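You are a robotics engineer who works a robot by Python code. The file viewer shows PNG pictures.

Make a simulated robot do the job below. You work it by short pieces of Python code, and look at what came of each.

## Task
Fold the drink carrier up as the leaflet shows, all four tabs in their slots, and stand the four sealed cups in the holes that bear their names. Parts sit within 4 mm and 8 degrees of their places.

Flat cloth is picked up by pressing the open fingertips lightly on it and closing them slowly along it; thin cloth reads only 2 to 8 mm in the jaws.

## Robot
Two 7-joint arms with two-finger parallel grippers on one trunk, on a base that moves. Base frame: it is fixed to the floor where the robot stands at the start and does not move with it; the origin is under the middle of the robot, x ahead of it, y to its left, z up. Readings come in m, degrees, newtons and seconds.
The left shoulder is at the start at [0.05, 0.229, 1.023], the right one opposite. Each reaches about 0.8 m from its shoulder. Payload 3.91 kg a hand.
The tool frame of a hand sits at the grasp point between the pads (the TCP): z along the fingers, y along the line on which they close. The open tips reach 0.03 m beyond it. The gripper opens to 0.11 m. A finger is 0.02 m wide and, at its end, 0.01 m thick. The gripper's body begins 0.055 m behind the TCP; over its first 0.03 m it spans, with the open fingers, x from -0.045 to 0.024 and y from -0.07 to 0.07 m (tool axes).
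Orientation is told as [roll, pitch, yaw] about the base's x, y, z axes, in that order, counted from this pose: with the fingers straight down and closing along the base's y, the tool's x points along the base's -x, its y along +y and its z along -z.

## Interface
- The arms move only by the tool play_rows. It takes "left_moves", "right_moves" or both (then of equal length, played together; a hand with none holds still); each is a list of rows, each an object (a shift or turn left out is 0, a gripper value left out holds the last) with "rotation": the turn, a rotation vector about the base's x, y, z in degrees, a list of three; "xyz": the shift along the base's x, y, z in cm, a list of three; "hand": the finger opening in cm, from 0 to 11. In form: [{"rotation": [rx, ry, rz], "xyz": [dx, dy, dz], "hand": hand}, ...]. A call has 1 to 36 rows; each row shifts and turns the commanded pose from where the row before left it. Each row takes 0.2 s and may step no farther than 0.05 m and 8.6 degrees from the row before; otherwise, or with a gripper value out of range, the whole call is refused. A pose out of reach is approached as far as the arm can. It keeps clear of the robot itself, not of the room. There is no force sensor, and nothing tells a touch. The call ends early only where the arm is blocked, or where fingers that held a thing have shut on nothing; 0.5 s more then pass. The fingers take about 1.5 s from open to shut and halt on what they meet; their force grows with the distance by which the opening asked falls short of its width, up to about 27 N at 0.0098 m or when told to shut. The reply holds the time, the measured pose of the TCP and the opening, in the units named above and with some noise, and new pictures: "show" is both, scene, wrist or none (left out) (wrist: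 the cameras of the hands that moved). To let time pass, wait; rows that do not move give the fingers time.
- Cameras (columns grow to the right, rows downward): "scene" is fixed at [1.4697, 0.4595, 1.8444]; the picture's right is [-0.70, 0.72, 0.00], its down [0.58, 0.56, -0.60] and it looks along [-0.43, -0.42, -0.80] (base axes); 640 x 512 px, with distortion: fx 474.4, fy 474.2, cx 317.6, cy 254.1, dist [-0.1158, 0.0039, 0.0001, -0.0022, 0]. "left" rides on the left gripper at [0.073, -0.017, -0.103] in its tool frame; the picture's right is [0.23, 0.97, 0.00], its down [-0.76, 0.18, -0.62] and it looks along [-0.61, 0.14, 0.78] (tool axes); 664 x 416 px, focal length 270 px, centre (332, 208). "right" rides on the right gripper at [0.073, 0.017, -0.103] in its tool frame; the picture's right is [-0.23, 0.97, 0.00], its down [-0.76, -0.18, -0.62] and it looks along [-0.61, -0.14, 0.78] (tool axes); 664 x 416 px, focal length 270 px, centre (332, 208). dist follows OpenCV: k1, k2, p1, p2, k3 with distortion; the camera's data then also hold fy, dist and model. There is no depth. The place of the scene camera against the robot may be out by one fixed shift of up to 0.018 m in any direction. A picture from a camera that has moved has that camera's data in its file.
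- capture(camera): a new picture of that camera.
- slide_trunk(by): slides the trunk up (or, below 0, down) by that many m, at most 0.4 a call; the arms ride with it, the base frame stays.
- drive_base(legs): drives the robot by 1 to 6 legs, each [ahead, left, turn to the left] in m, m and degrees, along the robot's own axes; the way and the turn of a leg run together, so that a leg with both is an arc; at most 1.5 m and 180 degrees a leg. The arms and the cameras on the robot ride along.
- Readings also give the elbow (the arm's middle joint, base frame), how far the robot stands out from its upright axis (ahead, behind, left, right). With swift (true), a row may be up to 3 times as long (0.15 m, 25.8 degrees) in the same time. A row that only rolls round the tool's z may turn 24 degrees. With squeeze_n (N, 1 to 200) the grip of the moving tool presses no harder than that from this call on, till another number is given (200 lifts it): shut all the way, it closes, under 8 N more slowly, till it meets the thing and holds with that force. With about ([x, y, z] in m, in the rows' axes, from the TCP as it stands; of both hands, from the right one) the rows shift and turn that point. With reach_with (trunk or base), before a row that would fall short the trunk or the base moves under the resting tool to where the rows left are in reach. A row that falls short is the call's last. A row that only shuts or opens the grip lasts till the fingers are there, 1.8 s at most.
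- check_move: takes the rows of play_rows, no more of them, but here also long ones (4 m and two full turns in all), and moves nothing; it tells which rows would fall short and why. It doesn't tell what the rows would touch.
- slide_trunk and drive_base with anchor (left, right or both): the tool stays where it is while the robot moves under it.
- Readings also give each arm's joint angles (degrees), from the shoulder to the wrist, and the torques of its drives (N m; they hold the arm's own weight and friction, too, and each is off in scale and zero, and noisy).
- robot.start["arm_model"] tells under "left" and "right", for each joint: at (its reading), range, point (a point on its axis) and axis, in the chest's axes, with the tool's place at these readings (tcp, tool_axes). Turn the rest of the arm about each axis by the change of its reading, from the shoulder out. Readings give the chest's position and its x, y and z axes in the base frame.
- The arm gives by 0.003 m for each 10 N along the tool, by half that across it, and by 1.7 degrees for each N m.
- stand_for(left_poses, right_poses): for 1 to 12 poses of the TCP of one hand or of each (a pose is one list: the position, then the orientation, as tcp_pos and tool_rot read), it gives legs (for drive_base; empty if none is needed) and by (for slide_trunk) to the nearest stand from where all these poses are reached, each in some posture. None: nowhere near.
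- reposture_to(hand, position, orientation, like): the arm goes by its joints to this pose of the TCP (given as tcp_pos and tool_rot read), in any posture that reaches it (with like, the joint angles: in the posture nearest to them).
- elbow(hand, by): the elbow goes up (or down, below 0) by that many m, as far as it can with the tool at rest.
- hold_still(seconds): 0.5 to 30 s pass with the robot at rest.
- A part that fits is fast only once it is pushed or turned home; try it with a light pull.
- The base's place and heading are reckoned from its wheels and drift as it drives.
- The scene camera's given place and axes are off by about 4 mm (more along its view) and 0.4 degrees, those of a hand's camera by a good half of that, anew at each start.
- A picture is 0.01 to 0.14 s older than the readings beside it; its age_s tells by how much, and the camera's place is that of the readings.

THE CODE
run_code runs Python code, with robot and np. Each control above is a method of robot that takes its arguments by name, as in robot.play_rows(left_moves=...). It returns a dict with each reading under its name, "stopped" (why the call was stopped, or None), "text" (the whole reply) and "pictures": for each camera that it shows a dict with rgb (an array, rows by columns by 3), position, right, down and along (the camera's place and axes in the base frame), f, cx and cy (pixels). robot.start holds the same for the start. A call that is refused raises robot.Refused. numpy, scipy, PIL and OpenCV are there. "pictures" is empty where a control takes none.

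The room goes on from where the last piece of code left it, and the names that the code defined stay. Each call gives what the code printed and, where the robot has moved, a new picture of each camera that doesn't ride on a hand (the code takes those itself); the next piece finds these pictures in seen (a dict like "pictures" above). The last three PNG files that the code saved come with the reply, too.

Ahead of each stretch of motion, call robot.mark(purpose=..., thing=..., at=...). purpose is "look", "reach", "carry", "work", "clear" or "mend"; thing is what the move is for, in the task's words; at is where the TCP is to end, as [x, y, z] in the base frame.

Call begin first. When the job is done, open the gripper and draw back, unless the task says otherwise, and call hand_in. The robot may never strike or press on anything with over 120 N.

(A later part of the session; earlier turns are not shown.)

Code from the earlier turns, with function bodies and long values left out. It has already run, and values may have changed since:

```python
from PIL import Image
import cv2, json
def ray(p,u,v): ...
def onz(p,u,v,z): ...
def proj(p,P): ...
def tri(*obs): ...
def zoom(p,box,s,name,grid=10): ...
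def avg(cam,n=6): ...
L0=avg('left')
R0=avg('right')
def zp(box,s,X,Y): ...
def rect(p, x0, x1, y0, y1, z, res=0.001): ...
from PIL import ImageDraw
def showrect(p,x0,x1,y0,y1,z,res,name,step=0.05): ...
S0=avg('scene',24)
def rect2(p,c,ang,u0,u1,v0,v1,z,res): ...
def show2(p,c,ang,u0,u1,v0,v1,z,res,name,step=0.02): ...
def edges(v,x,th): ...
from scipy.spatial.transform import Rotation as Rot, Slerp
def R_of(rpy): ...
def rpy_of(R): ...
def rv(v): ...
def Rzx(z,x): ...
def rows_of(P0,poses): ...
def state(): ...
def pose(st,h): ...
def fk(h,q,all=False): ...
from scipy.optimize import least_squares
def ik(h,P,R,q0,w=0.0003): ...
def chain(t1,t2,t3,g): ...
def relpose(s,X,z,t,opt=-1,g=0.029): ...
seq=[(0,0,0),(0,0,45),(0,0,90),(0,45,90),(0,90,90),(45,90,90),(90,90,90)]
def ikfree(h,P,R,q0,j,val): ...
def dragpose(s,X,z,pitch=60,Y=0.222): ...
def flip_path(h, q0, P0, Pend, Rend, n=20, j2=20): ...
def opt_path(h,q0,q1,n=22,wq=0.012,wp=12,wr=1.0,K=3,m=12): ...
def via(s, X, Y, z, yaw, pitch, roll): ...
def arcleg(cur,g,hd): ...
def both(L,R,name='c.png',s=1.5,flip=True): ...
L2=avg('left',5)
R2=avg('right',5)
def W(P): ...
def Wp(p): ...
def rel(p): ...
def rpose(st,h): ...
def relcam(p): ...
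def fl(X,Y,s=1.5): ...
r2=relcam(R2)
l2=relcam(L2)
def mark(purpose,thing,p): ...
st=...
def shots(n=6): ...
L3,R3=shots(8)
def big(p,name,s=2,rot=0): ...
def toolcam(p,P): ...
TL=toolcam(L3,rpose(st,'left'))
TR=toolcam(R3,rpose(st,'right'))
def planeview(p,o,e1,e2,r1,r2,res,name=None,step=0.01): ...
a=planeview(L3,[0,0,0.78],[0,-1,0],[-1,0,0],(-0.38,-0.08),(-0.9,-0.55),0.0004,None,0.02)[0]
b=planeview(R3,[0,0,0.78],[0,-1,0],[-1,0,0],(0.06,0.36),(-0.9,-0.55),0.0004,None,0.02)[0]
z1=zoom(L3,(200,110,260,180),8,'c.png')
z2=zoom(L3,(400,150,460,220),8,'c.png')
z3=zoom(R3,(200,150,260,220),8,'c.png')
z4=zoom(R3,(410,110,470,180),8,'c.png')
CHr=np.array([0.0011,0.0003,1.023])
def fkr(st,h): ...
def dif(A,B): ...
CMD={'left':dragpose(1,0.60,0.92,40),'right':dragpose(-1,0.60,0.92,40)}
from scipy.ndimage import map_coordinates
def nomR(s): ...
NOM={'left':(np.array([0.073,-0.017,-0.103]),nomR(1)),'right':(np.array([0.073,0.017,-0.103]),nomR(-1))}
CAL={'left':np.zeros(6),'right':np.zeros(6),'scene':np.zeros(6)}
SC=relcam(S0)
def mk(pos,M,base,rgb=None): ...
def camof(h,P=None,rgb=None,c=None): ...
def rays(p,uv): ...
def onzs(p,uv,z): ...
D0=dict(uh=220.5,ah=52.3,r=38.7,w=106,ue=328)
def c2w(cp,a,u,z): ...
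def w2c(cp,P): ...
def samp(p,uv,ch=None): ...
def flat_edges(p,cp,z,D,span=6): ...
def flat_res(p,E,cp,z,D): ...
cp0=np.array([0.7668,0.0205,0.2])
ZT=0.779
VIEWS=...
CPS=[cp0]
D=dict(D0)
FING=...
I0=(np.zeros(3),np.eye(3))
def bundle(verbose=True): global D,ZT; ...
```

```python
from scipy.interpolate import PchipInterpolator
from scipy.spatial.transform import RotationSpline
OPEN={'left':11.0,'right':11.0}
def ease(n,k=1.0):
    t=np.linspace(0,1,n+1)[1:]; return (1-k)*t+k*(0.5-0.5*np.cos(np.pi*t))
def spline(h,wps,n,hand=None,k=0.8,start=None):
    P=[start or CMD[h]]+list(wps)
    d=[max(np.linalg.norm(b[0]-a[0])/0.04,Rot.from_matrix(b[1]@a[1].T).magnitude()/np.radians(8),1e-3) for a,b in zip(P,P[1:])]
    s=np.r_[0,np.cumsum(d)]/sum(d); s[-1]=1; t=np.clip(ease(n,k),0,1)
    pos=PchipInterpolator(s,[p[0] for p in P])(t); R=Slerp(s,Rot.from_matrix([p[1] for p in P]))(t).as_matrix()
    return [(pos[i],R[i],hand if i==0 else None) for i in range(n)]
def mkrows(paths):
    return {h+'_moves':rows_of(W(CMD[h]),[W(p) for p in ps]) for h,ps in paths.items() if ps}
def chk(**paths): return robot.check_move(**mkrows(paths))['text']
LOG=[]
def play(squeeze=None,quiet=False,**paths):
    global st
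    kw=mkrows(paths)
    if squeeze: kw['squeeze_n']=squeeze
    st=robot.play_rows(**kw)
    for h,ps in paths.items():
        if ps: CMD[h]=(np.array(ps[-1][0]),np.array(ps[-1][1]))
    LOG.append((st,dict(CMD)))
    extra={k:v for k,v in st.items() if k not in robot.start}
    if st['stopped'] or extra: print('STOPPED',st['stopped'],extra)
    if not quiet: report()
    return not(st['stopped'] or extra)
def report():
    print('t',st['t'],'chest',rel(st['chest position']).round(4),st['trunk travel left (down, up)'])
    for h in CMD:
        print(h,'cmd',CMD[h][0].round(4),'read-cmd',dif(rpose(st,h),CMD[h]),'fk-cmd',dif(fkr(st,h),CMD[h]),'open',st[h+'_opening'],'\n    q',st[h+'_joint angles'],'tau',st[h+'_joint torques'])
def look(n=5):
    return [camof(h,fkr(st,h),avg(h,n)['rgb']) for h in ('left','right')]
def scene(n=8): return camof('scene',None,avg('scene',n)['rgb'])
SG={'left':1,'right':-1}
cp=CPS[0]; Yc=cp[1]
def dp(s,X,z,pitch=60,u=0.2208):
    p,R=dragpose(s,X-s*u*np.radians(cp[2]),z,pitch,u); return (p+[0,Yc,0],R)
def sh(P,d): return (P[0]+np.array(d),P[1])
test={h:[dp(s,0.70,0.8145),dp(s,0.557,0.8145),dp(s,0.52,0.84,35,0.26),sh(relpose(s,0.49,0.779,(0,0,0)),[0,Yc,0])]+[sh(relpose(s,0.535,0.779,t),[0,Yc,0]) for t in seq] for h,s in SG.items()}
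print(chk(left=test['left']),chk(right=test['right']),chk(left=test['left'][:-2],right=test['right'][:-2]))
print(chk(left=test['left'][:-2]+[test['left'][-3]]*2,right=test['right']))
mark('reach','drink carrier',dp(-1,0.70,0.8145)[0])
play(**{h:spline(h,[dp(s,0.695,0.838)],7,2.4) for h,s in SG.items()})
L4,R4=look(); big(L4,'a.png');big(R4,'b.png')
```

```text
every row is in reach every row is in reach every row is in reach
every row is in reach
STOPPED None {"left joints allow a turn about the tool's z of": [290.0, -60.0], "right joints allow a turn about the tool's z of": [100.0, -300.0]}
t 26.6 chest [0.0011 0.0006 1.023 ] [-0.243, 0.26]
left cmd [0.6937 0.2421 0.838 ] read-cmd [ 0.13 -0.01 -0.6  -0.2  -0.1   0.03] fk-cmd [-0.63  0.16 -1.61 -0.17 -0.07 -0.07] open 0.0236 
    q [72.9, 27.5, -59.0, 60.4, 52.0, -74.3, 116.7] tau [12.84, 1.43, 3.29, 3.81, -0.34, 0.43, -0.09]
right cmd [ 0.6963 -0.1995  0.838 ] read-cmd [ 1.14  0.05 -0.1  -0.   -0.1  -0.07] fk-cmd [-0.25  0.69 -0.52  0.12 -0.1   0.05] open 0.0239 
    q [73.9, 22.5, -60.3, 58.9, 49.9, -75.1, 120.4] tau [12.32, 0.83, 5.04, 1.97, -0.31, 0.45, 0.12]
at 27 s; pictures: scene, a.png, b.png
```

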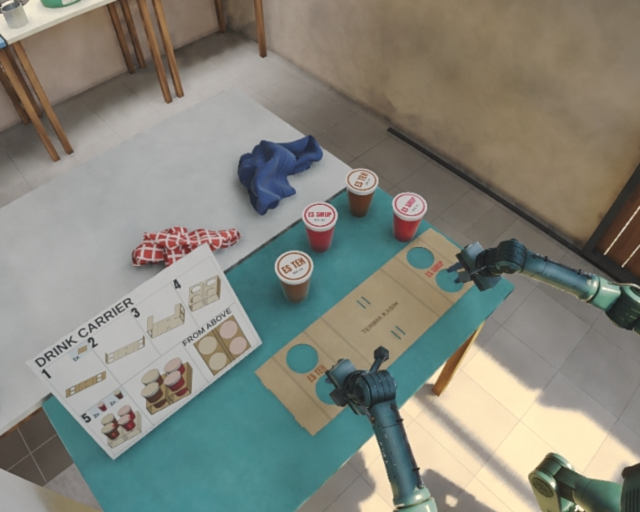

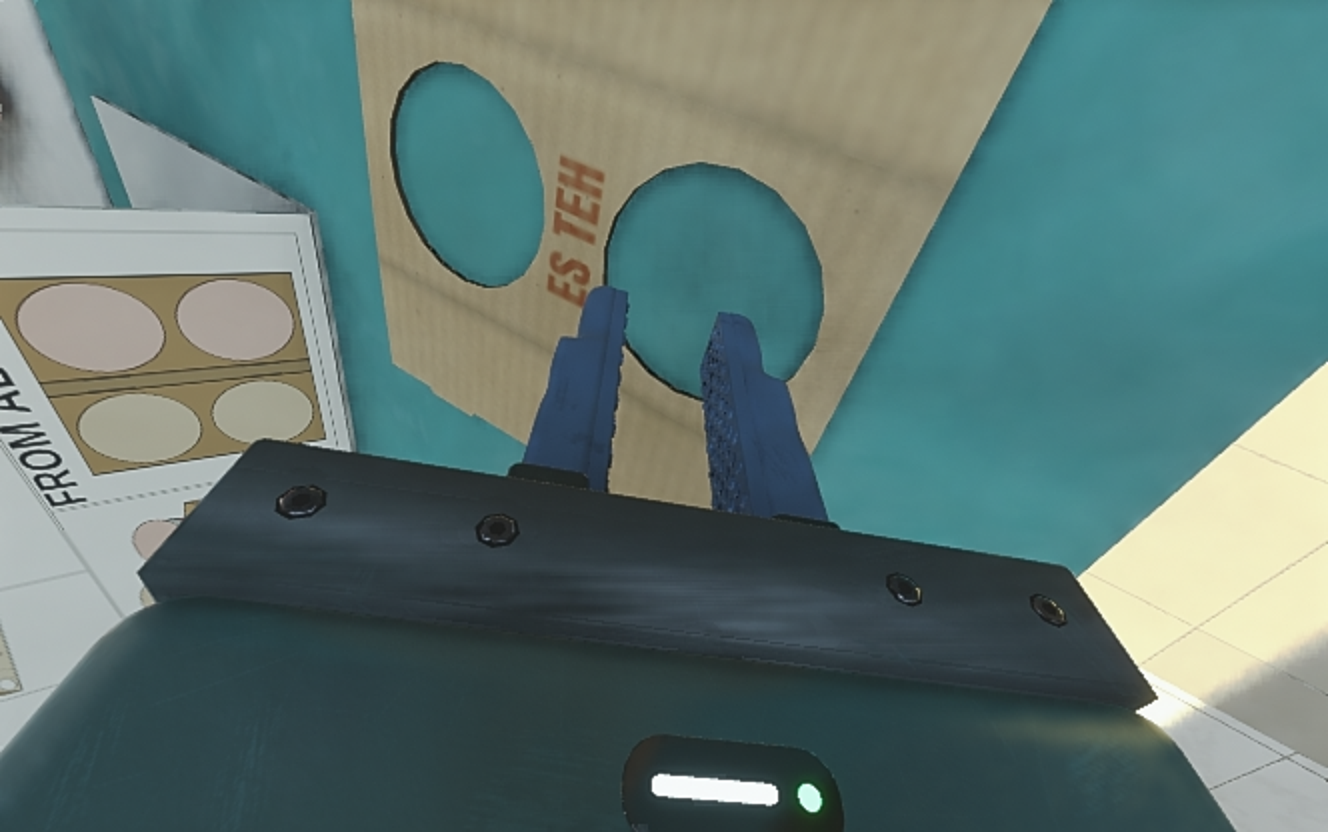

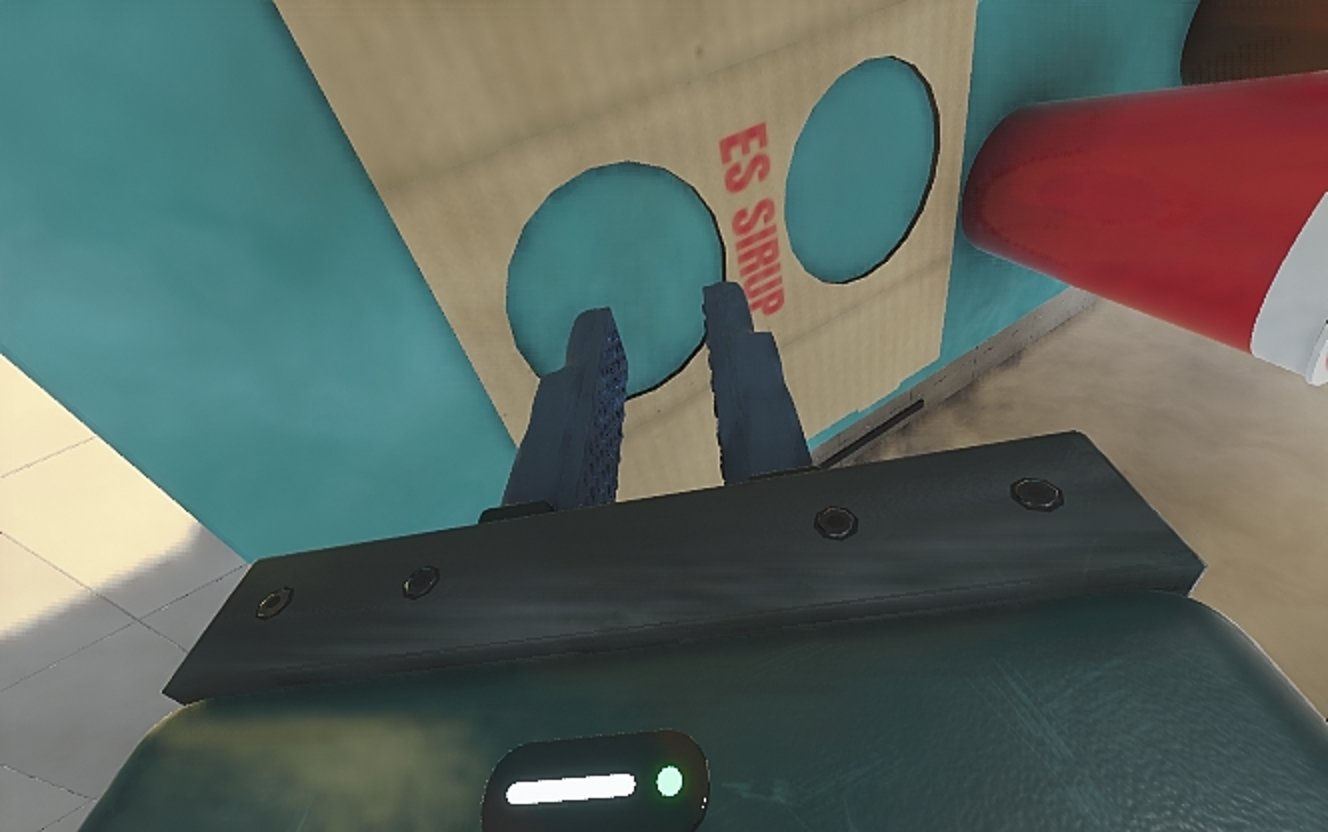

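```python
def play(squeeze=None,quiet=False,**paths):
    global st
    kw=mkrows(paths)
    if squeeze: kw['squeeze_n']=squeeze
    st=robot.play_rows(**kw)
    for h,ps in paths.items():
        if ps: CMD[h]=(np.array(ps[-1][0]),np.array(ps[-1][1]))
    LOG.append((st,dict(CMD)))
    extra={k:v for k,v in st.items() if k not in robot.start and 'allow a turn' not in k}
    if st['stopped'] or extra: print('STOPPED',st['stopped'],extra)
    if not quiet: report()
    return not(st['stopped'] or extra)
VIEWS+=[dict(h='left',P=fkr(st,'left'),rgb=L4['rgb'],k=0),dict(h='right',P=fkr(st,'right'),rgb=R4['rgb'],k=0)]
bundle(False);bundle()
cp=CPS[0]
def uprofile(p,cp,z,avals,u0,u1,ch=0):
    us=np.arange(u0,u1,0.25); out=[]
    for a in avals: out.append(samp(p,proj(p,c2w(cp,a+0*us,us,z)),ch))
    return us,np.nanmean(out,0)
def crease(p,cp,u,avals):
    us,g=uprofile(p,cp,ZT,avals,u-9,u+9); 
    if np.isnan(g).any(): return None
    f=lambda x:x[0]+x[1]*(us-u)-x[2]*np.exp(-((us-x[3])/x[4])**2)-g
    return round(float(least_squares(f,[g.mean(),0,10,u,2]).x[3]),1)
import warnings; warnings.simplefilter('ignore')
for V in VIEWS:
    p=camof(V['h'],V['P'],V['rgb'])
    for s in ((1,-1) if V['h']=='scene' else (SG[V['h']],)):
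        print(V['h'],[crease(p,cp,s*u,np.r_[np.arange(-20,20,2),np.arange(84,100,2)]) for u in (111.5,169.6,272)],[crease(p,cp,s*u,np.arange(-100,-84,2)) for u in (111.5,169.6,272)],end=' tab ')
        for av in (np.arange(52,68),-np.arange(52,68)):
            us,g=uprofile(p,cp,ZT,av,s*331-8,s*331+8); print(edges(g,us/1000,(np.nanmax(g)+np.nanmin(g))/2),end='')
        print()
p=camof('scene',None,S0['rgb'])
print([crease(p,cp,u,av) for u in (9,-9) for av in (np.arange(52,68),-np.arange(52,68))])
a=planeview(L4,[0,0,ZT],[0,-1,0],[-1,0,0],(-0.38,-0.08),(-0.9,-0.55),0.0004,None,0.02)[0]
b=planeview(R4,[0,0,ZT],[0,-1,0],[-1,0,0],(0.04,0.34),(-0.9,-0.55),0.0004,None,0.02)[0]
Image.fromarray(np.hstack([a,b])).save('b.png')
```

```text
{'left': array([ 0.3401, -0.2677,  1.0981,  0.1043,  0.0531,  0.088 ]), 'right': array([-0.9034, -0.2723,  1.4357,  0.0365,  0.0895, -0.2517]), 'scene': array([-5.8204, 16.1073, -9.0739, -0.049 ,  0.0763,  0.1187])} 
ZT 0.7800119734657973 0.5629698327193904 {'uh': 220.74, 'ah': 52.01, 'r': 38.76, 'w': 105.1, 'ue': 327.97} [0.3058 0.1471 0.1046 0.2772 0.5246] 
 [array([0.7657, 0.0214, 0.3987])] [0.5384 0.294  0.0583]
[(128, 0.25), (106, 0.25), (83, 0.23), (13, 0.12), (316, 0.18), (96, 0.74), (91, 0.33), (8, 0.83), (8, 1.21)]
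[[-0.23 -0.14 -0.19 -0.02  0.03  0.01]
 [-0.01  0.23 -0.39  0.03  0.04  0.  ]
 [-0.16  0.07  0.15  0.04 -0.    0.05]
 [ 0.02 -0.02  0.05 -0.01 -0.01 -0.  ]
 [ 0.    0.    0.   -0.   -0.   -0.  ]
 [ 0.3  -0.19  0.27 -0.01 -0.03 -0.01]
 [ 0.1   0.05  0.04  0.01  0.   -0.02]]
left [None, 169.7, 271.6] [None, 169.1, 271.2] tab [331.6][331.4]
right [None, None, -271.8] [None, -170.6, -272.5] tab [-331.7][-331.7]
right [-104.1, -171.5, -241.2] [-112.1, -169.8, -272.4] tab [-334.1 -328.  -324.3][-331.4]
left [109.2, 224.4, 273.7] [112.6, 208.7, 270.6] tab [329.7][323.7]
scene [111.4, 169.7, 271.5] [111.7, 169.4, 271.7] tab [331.1][331.]
scene [-110.8, -169.6, -271.3] [-110.9, -169.0, -272.0] tab [-331.4][-332.1]
left [None, 169.7, 271.4] [None, 170.2, 274.8] tab [330.9][332.3 333.2 333.5]
right [None, -170.4, -271.1] [None, -169.7, -270.8] tab [-331.][-338.5 -333.7 -325.5]
[9.3, 9.3, -8.8, -8.8]
at 27 s; pictures: b.png
```

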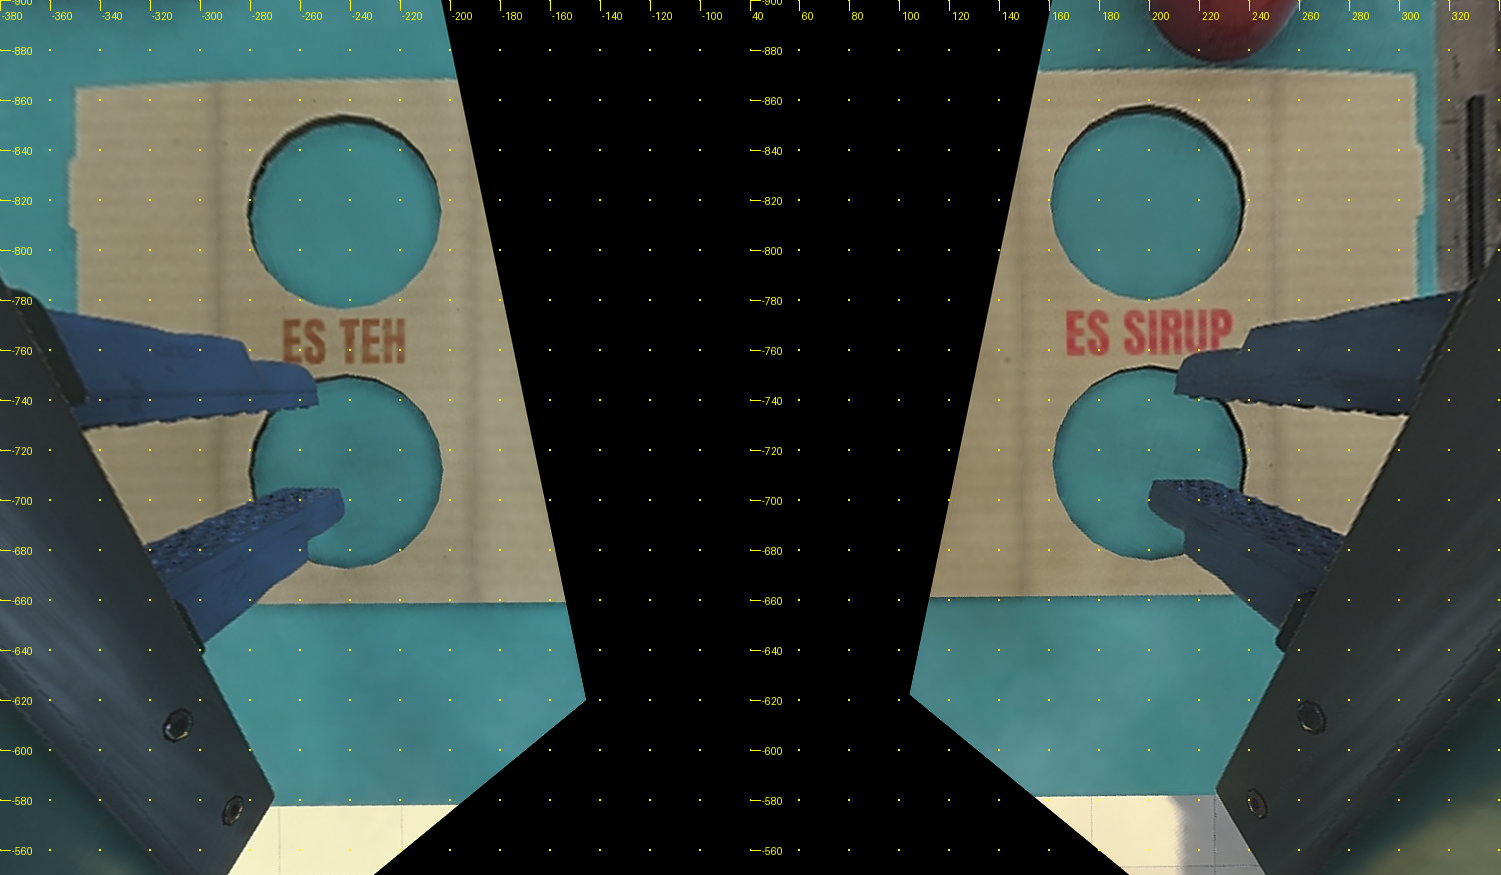

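```python
A1,LW,LD,LF=0.1112,0.0585,0.102,0.0563
ZM=ZT-0.00125
zz={'left':0.8150,'right':0.8143}
ok=play(**{h:spline(h,[dp(s,0.690,zz[h])],4) for h,s in SG.items()})
if ok:
    mark('work','drink carrier',dp(-1,0.565,0.8145)[0])
    play(**{h:spline(h,[dp(s,0.565,zz[h])],11,k=0.9) for h,s in SG.items()})
L5,R5=look(); big(L5,'a.png',1.5);big(R5,'b.png',1.5)
```

```text
t 27.9 chest [0.0007 0.0006 1.0228] [-0.243, 0.26]
left cmd [0.6885 0.2421 0.815 ] read-cmd [ 1.58 -0.73  2.2  -0.1  -0.4  -0.07] fk-cmd [ 0.4  -0.17  0.89 -0.19 -0.31 -0.09] open 0.0232 
    q [71.2, 28.6, -60.9, 61.9, 52.1, -71.8, 118.3] tau [10.31, 0.06, 2.65, 3.4, -0.01, 0.12, -0.04]
right cmd [ 0.6915 -0.1995  0.8143] read-cmd [-0.02  0.71  2.7   0.2  -0.4   0.03] fk-cmd [ 0.17  0.03  1.45  0.13 -0.33 -0.05] open 0.0238 
    q [71.3, 23.3, -60.5, 60.5, 48.6, -73.3, 121.6] tau [10.54, -0.07, 3.79, 1.14, -0.06, 0.07, 0.06]
t 30.7 chest [0.001  0.0006 1.0222] [-0.243, 0.26]
left cmd [0.5635 0.2421 0.815 ] read-cmd [-0.42  0.69  0.6  -0.2   0.   -0.07] fk-cmd [-0.07 -0.43  0.61 -0.15 -0.12 -0.1 ] open 0.0235 
    q [61.5, 47.1, -59.6, 100.9, 51.0, -80.6, 136.4] tau [9.17, 1.87, 3.79, 2.81, -0.34, 0.31, -0.06]
right cmd [ 0.5665 -0.1995  0.8143] read-cmd [-0.67  1.31  0.5   0.2  -0.1  -0.07] fk-cmd [-0.02  0.55  0.93  0.14 -0.18 -0.05] open 0.0238 
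    q [62.8, 40.9, -61.3, 99.9, 48.0, -83.5, 140.5] tau [8.99, 1.65, 5.7, 1.36, -0.18, 0.28, 0.07]
at 31 s; pictures: scene, a.png, b.png
```

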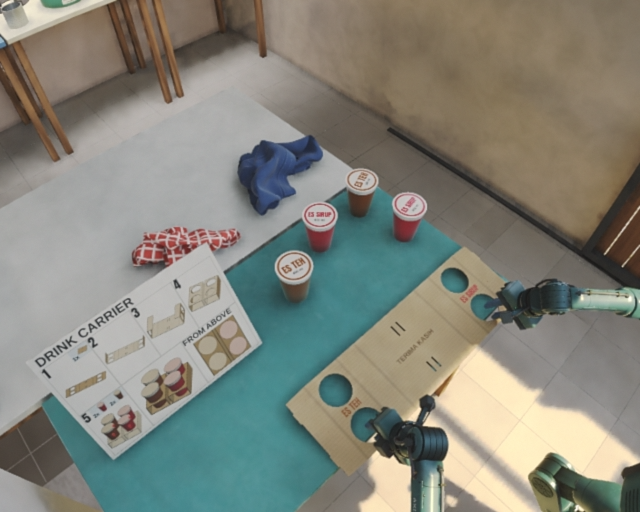

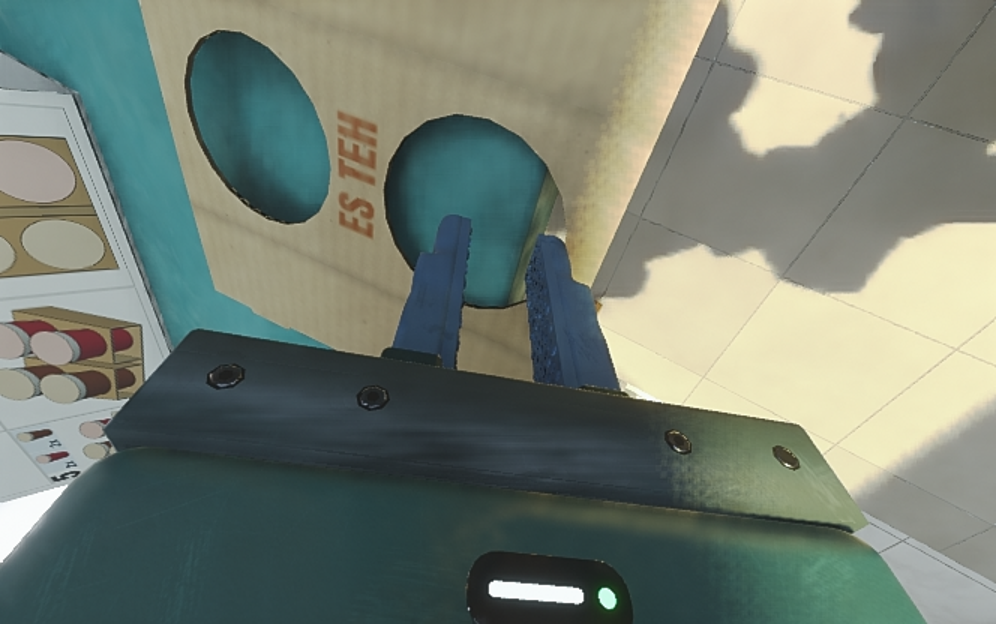

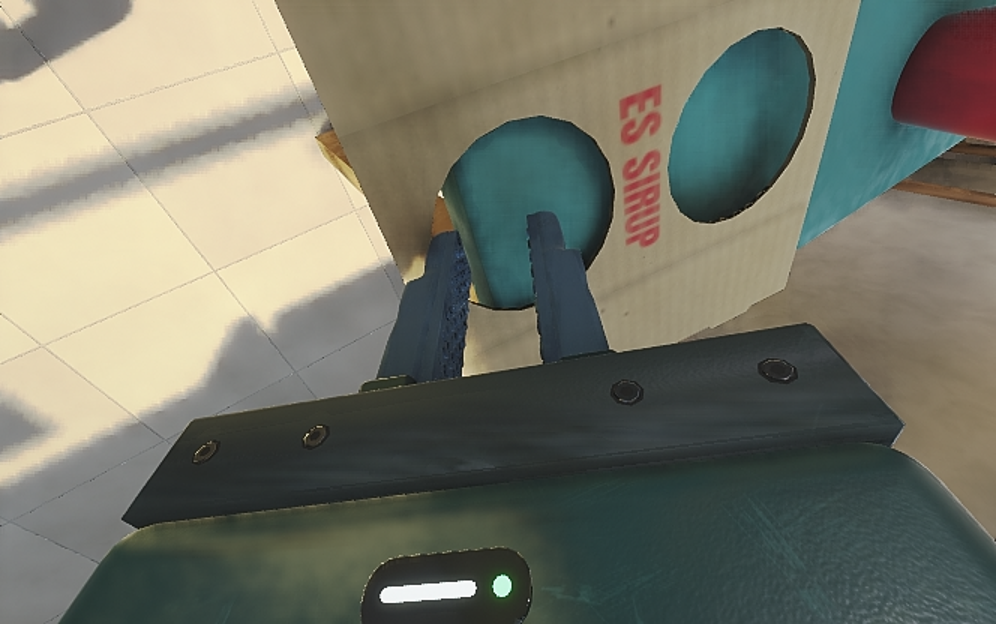

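```python
G=0.030
def gp(s,a,t,cp,g=None,dz=0,du=0,z=None):
    # pose of the hand gripping flap s; a = TCP place along the creases (m, from the carrier's middle)
    p,d=chain(*t,G if g is None else g); Rz=rv([0,0,cp[2]])
    return (np.array([cp[0],cp[1],ZM if z is None else z])+Rz@np.array([a,s*(p[0]+du),p[1]+dz]),Rz@Rzx([1,0,0],-np.array([0,s*d[0],d[1]])))
cp1=np.array([0.6492,0.0214,0.4])
mark('reach','end flaps of the drink carrier',gp(-1,-0.108,(0,0,0),cp1)[0])
paths={h:spline(h,[dp(s,0.567,0.826,60)],3,k=0.5) for h,s in SG.items()}
for h,s in SG.items():
    paths[h]+=spline(h,[dp(s,0.552,0.834,53,0.228),dp(s,0.512,0.826,34,0.262),gp(s,-0.156,(0,0,0),cp1)],13,k=0.45,start=paths[h][-1])
print(chk(**paths))
play(**paths)
L6,R6=look(); S6=scene(); big(L6,'a.png',2);big(R6,'b.png',2)
```

```text
every row is in reach
t 34.5 chest [0.0012 0.0006 1.0229] [-0.243, 0.26]
left cmd [0.4911 0.322  0.7788] read-cmd [-0.33  1.05  0.44 -0.    0.    0.03] fk-cmd [-0.46  0.47 -0.6  -0.01  0.1   0.07] open 0.0235 
    q [-12.7, 38.4, -8.1, 115.1, -47.9, -22.0, 172.1] tau [4.02, 6.06, 2.37, 7.47, -0.65, 0.24, 0.08]
right cmd [ 0.4953 -0.2814  0.7788] read-cmd [ 0.71  1.02  0.44  0.   -0.1  -0.07] fk-cmd [-0.08  1.21 -0.27 -0.09 -0.11 -0.06] open 0.024 
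    q [-7.8, 38.3, -17.1, 116.1, -50.3, -28.6, 172.5] tau [4.2, 3.98, 4.1, 3.68, -0.42, 0.05, 0.07]
at 34 s; pictures: scene, a.png, b.png
```

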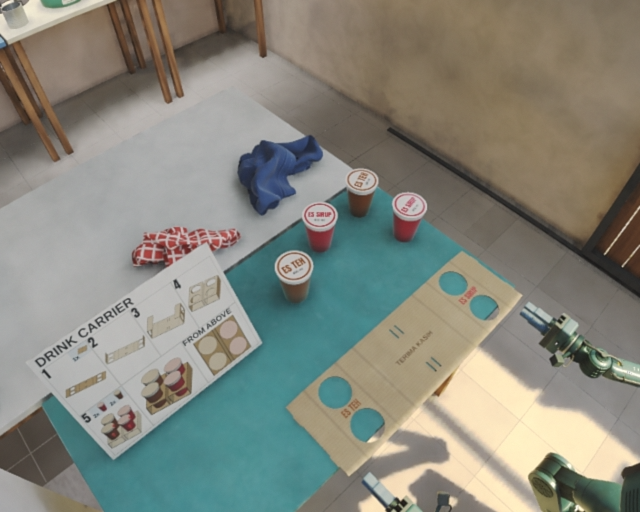

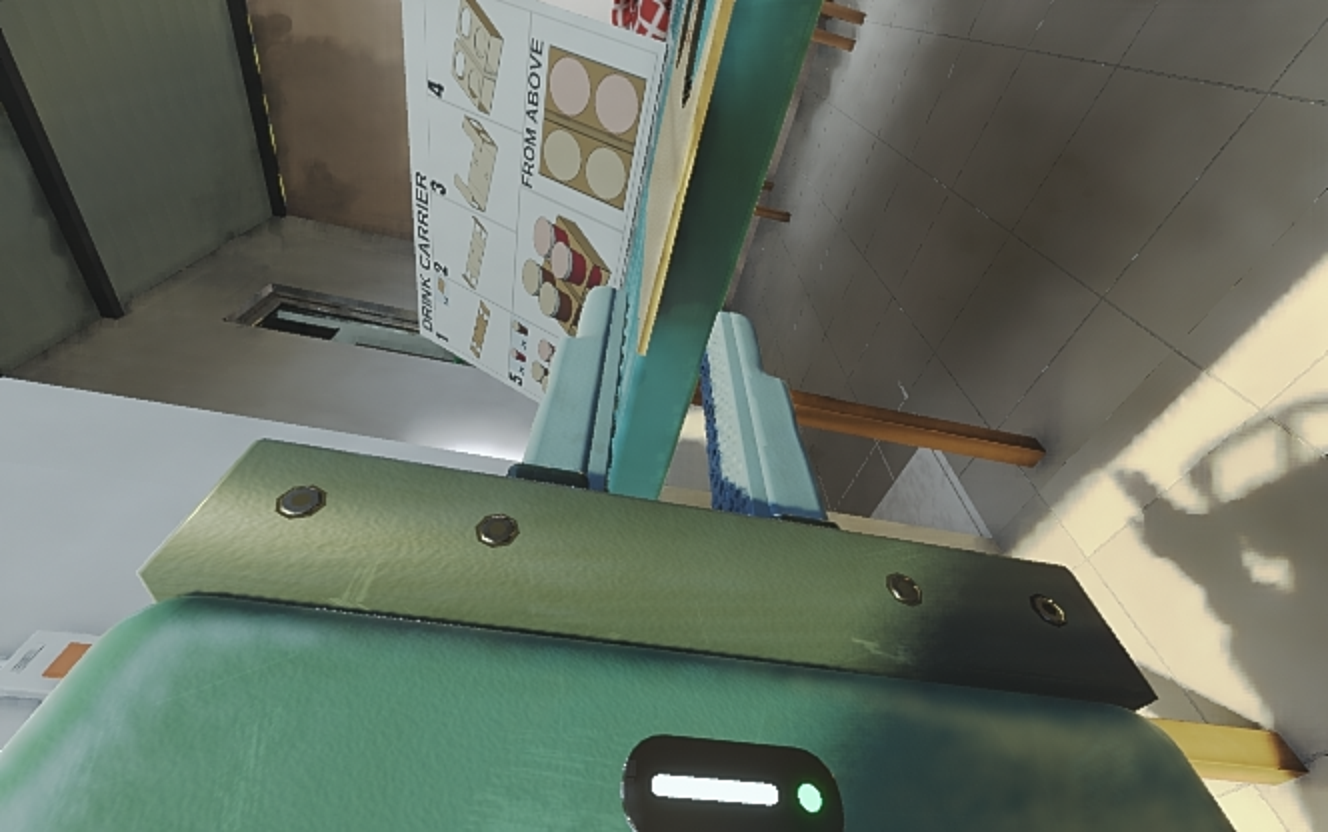

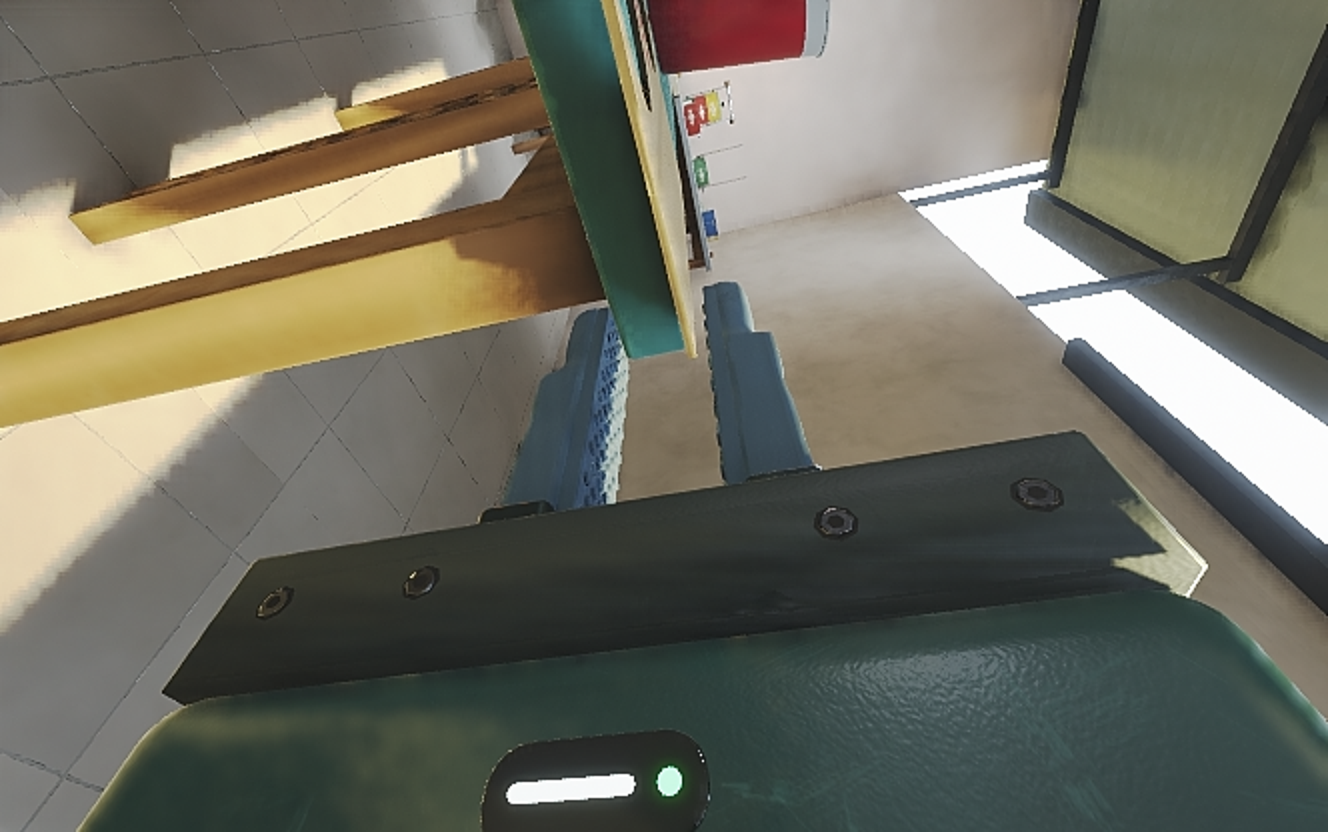

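```python
def fitflat(p,cp,z=None):
    z=ZT if z is None else z
    for it in range(3):
        E=flat_edges(p,cp,z,D,7)
        s=least_squares(lambda x:flat_res(p,E,x/[1000,1000,1],z,D),cp*[1000,1000,1],loss='soft_l1',f_scale=0.3); cp=s.x/[1000,1000,1]
    return cp,len(E),np.sqrt(np.mean(s.fun**2))
cp1,n,e=fitflat(S6,cp1); print(cp1,n,e)
def cframe(cp):
    Rz=rv([0,0,cp[2]]); return np.array([cp[0],cp[1],0]),Rz[:,0],Rz[:,1]
def frontview(p,cp,u0,u1,z0,z1,res,a=-0.1051,step=0.01):
    o,ea,eu=cframe(cp); return planeview(p,o+a*ea,-eu,[0,0,-1],(-u1,-u0),(-z1,-z0),res,None,step)[0]
def topview(p,cp,u0,u1,a0,a1,z,res,step=0.01):
    o,ea,eu=cframe(cp); return planeview(p,o+[0,0,z],-eu,-ea,(-u1,-u0),(-a1,-a0),res,None,step)[0]
a=frontview(L6,cp1,0.21,0.345,0.755,0.8,0.0001);b=frontview(R6,cp1,-0.345,-0.21,0.755,0.8,0.0001)
Image.fromarray(np.vstack([a[:,:1340],b[:,:1340]])).save('a.png')
Image.fromarray(topview(S6,cp1,-0.36,0.36,-0.14,0.14,ZT,0.0005,0.02)).save('b.png')
test={h:[gp(s,-0.108,t,cp1) for t in [(0,0,0),(0,0,55),(0,0,110),(0,55,95),(0,110,90),(0,90,90),(45,90,90),(90,90,90)]] for h,s in SG.items()}
print(chk(left=test['left']),chk(right=test['right']),chk(left=test['left'][:-2]+[test['left'][-3]]*2,right=test['right']))
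```

```text
[0.6503 0.0215 0.3561] 230 0.11652908230791112
every row is in reach every row is in reach every row is in reach
at 34 s; pictures: scene, a.png, b.png
```

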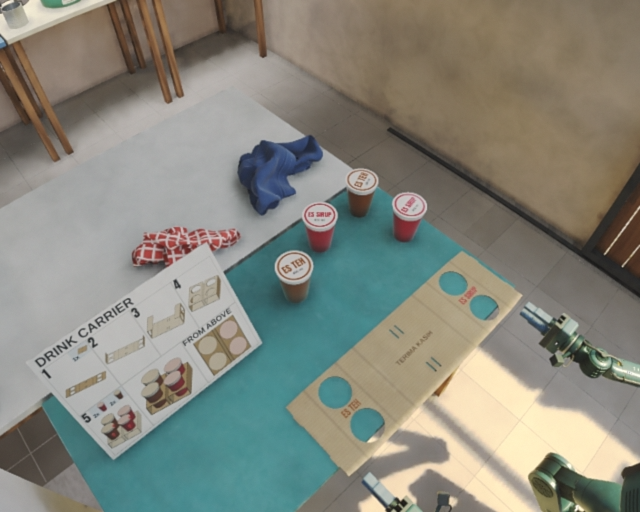

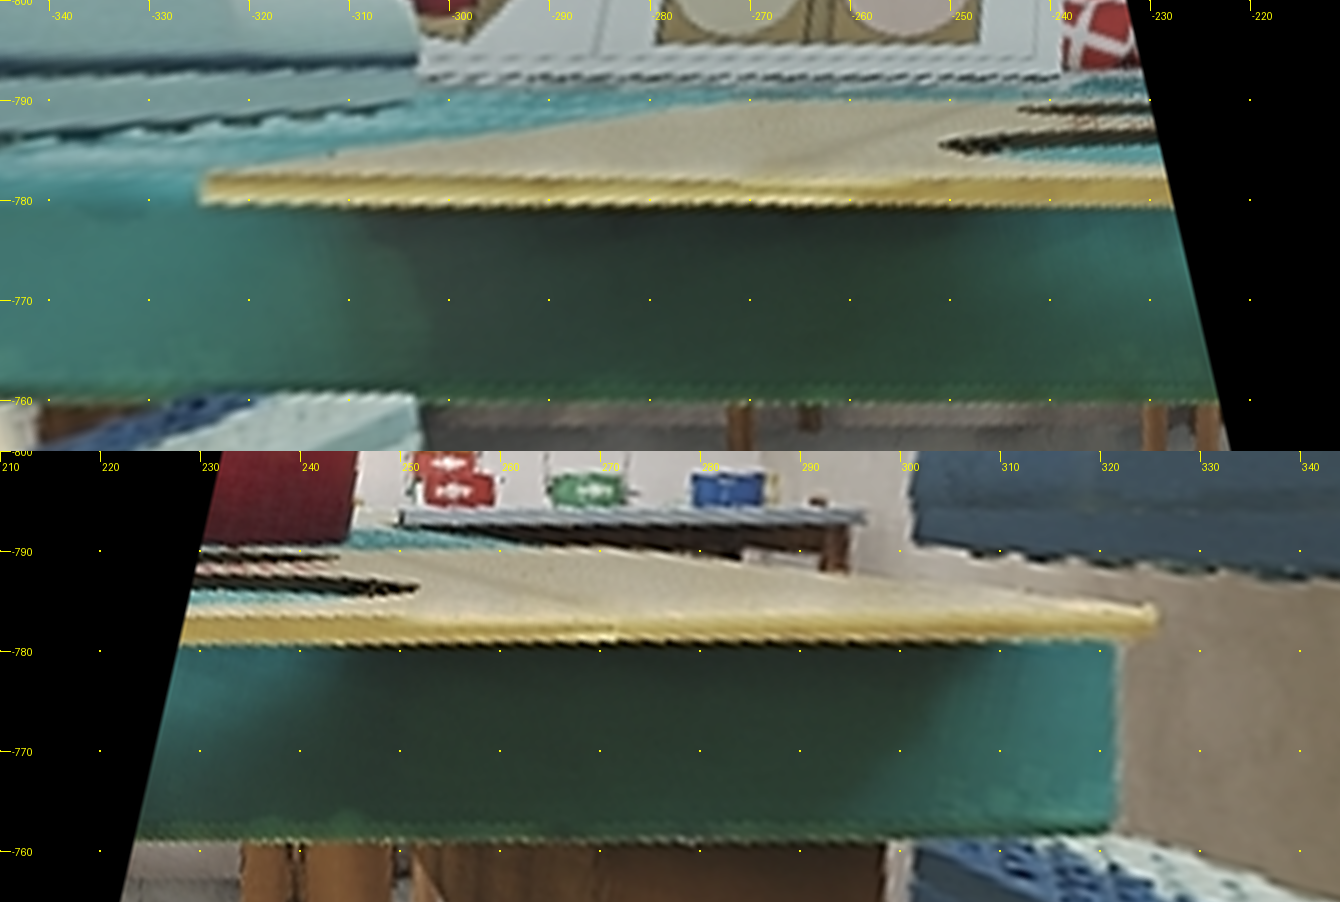

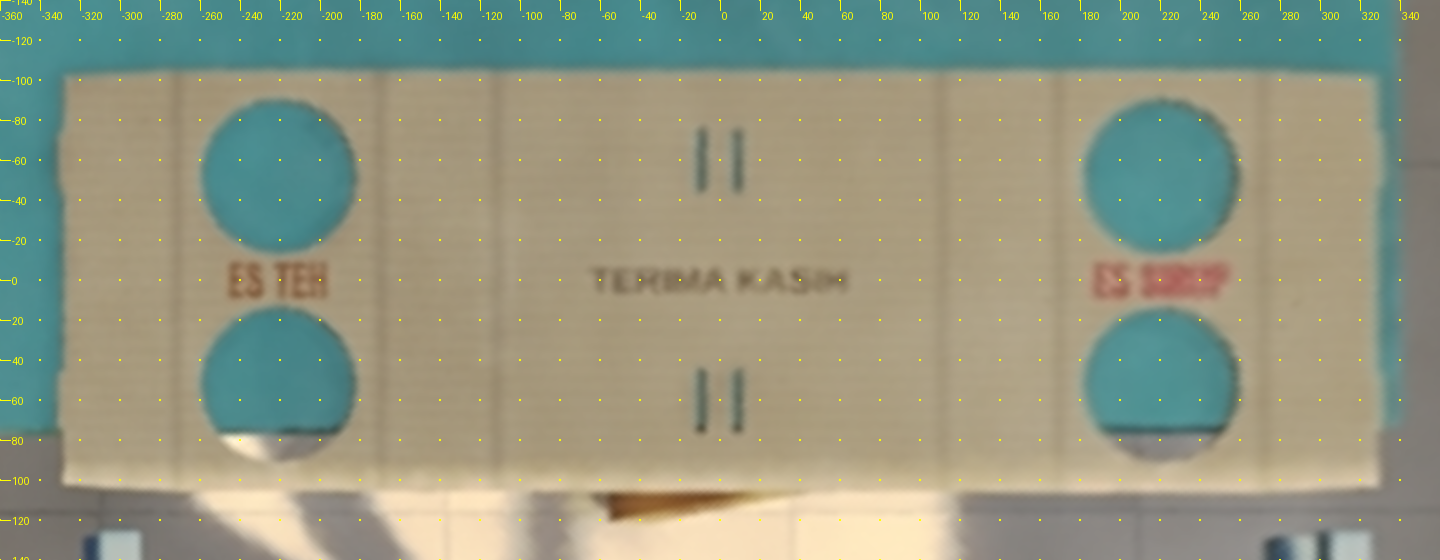

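```python
ZM=0.7813; DZ={'left':0.0,'right':0.001}; AG=-0.1085
ok=play(**{h:spline(h,[gp(s,-0.135,(0,0,0),cp1,dz=DZ[h]),gp(s,AG,(0,0,0),cp1,dz=DZ[h])],6,1.5) for h,s in SG.items()})
if ok: play(**{h:[CMD[h]+(0.0,)] for h in SG})
L7,R7=look()
def pair(L,R,name,box=(182,0,482,280),s=3):
    Image.fromarray(np.hstack([np.array(zoom(p,box,s,name,20)) for p in (L,R)])).save(name)
pair(L7,R7,'b.png')
a=frontview(L7,cp1,0.21,0.345,0.755,0.8,0.0001);b=frontview(R7,cp1,-0.345,-0.21,0.755,0.8,0.0001)
Image.fromarray(np.vstack([a[:,:1340],b[:,:1340]])).save('a.png'); st7=st
```

```text
t 36.1 chest [0.0012 0.0006 1.0223] [-0.243, 0.26]
left cmd [0.5399 0.3225 0.7813] read-cmd [0.36 0.04 0.1  0.   0.   0.07] fk-cmd [-0.23 -0.27  0.77  0.01  0.06  0.11] open 0.0147 
    q [-2.4, 33.7, -9.3, 107.2, -36.0, -18.9, 157.9] tau [4.84, 6.77, 2.45, 8.5, -0.38, 0.3, 0.07]
right cmd [ 0.5437 -0.2809  0.7823] read-cmd [ 0.39  1.34  0.8   0.   -0.2  -0.03] fk-cmd [ 0.02  1.1  -0.45 -0.08 -0.06 -0.01] open 0.0151 
    q [0.5, 31.2, -15.2, 108.1, -39.8, -23.3, 158.6] tau [5.47, 3.46, 3.92, 3.52, -0.38, 0.41, 0.1]
t 36.6 chest [0.0011 0.0005 1.0223] [-0.243, 0.26]
left cmd [0.5399 0.3225 0.7813] read-cmd [ 0.36  0.04 -0.4   0.   -0.1   0.07] fk-cmd [-0.45 -0.02 -0.03  0.12  0.05  0.09] open 0.0022 
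    q [-2.5, 33.6, -9.2, 107.1, -36.2, -18.7, 157.9] tau [5.0, 6.72, 1.99, 7.86, -0.2, 0.19, -0.03]
right cmd [ 0.5437 -0.2809  0.7823] read-cmd [ 0.39  1.34  0.7   0.   -0.1  -0.03] fk-cmd [ 0.02  1.1  -0.45 -0.08 -0.06 -0.01] open 0.0022 
    q [0.5, 31.2, -15.2, 108.1, -39.8, -23.3, 158.6] tau [5.58, 4.17, 3.62, 4.01, -0.28, 0.29, 0.05]
at 37 s; pictures: scene, b.png, a.png
```

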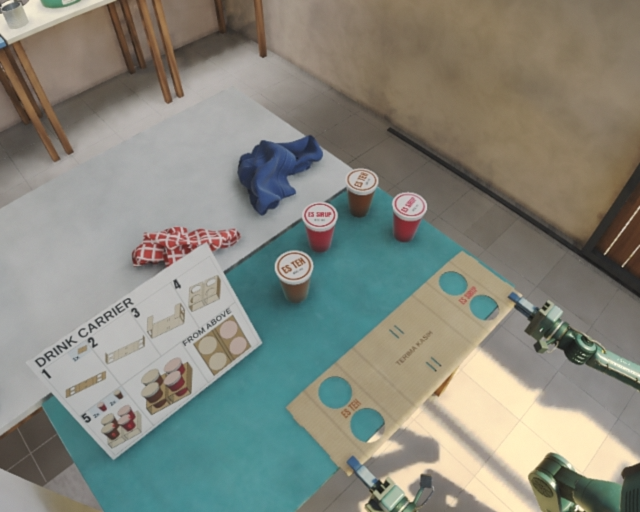

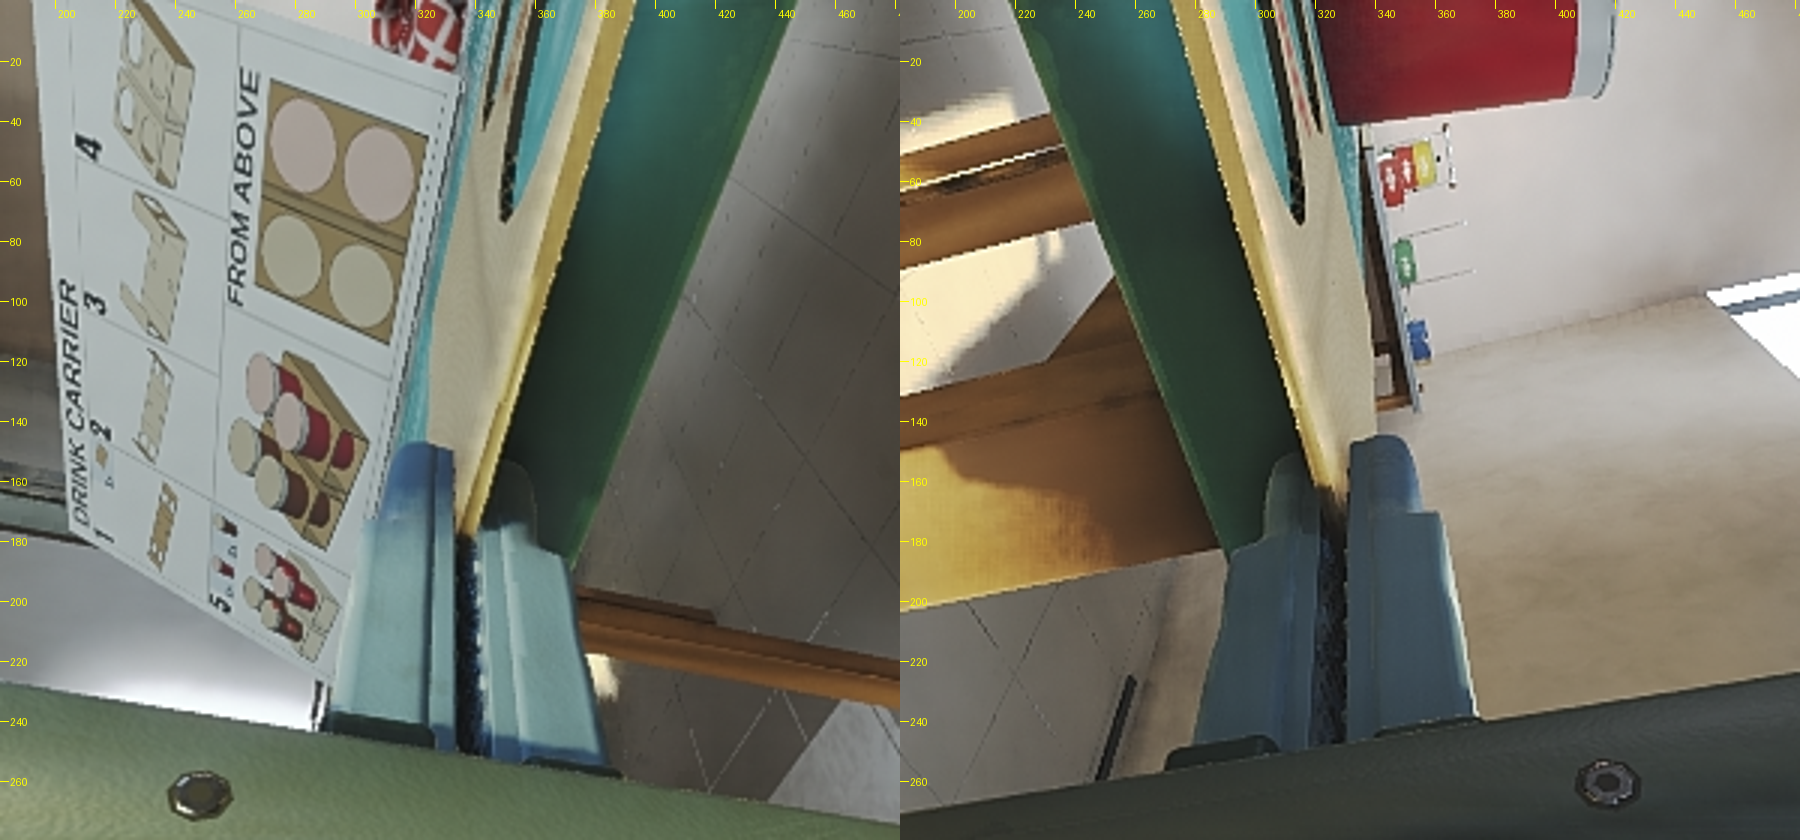

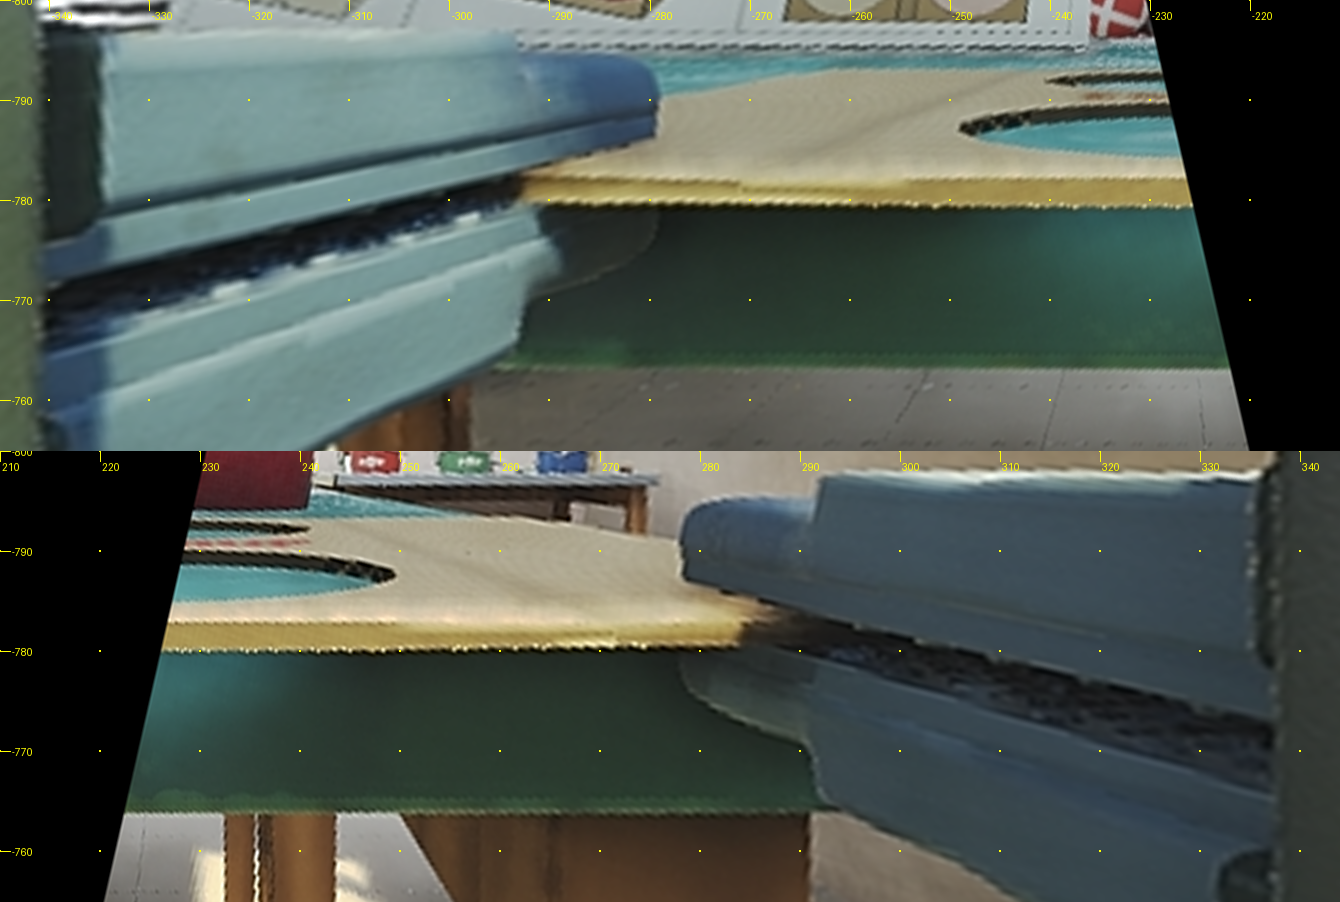

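```python
GG={'left':0.0305,'right':0.0293}; DU={'left':-0.0005,'right':0.0007}
FS={h:np.array([0,0,0,0,0.]) for h in SG}   # t1,t2,t3, extra du (mm), extra dz (mm)
def fpose(h,f): return gp(SG[h],AG,f[:3],cp1,GG[h],DZ[h]+f[4]/1000,DU[h]+f[3]/1000)
def fpath(h,fs,n,k=0.8,start=None):
    F=np.array([FS[h] if start is None else start]+list(fs),float)
    d=[max(abs((b-a)[:3].sum())/8,np.linalg.norm(fpose(h,a)[0]-fpose(h,b)[0])/0.016,1e-3) for a,b in zip(F,F[1:])]
    s=np.r_[0,np.cumsum(d)]/sum(d)
    return [fpose(h,f) for f in PchipInterpolator(s,F)(ease(n,k))]
def fold(n,k=0.8,**fs):
    paths={h:fpath(h,f,n,k) for h,f in fs.items()}
    c=chk(**paths)
    if 'every row' not in c: print('NOT RUN',c); return False
    ok=play(**paths)
    for h,f in fs.items(): FS[h]=np.array(f[-1],float)
    return ok
f=[(0,0,25,-0.2,1.0),(0,0,90,-0.5,1.5)]
mark('work','end flaps of the drink carrier',fpose('right',np.array(f[-1]))[0])
fold(17,left=f,right=f)
L8,R8=look(); S8=scene()
pair(L8,R8,'b.png',(100,0,564,300),2)
a=frontview(L8,cp1,0.13,0.33,0.75,0.85,0.00015);b=frontview(R8,cp1,-0.33,-0.13,0.75,0.85,0.00015)
Image.fromarray(np.vstack([a[:,:1330],b[:,:1330]])).save('a.png')
```

```text
t 40.4 chest [0.0022 0.0006 1.0232] [-0.243, 0.26]
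left cmd [0.5401 0.2915 0.8133] read-cmd [-0.29 -0.74  0.1  -0.34 -0.21 -0.03] fk-cmd [-0.38  0.47  1.11 -0.36 -0.2   0.16] open 0.0024 
    q [12.8, 53.2, -36.3, 113.1, -42.9, -40.4, 93.4] tau [5.41, 6.84, 2.47, 6.24, -0.63, 0.45, -0.18]
right cmd [ 0.5435 -0.2511  0.8131] read-cmd [-0.5   0.32 -0.2   0.02 -0.1  -0.03] fk-cmd [-0.28  0.12  0.63  0.09 -0.11 -0.15] open 0.0023 
    q [17.1, 48.4, -41.5, 113.4, -42.1, -44.3, 88.6] tau [6.09, 4.01, 3.69, 3.14, -0.49, 0.47, -0.1]
at 40 s; pictures: scene, b.png, a.png
```

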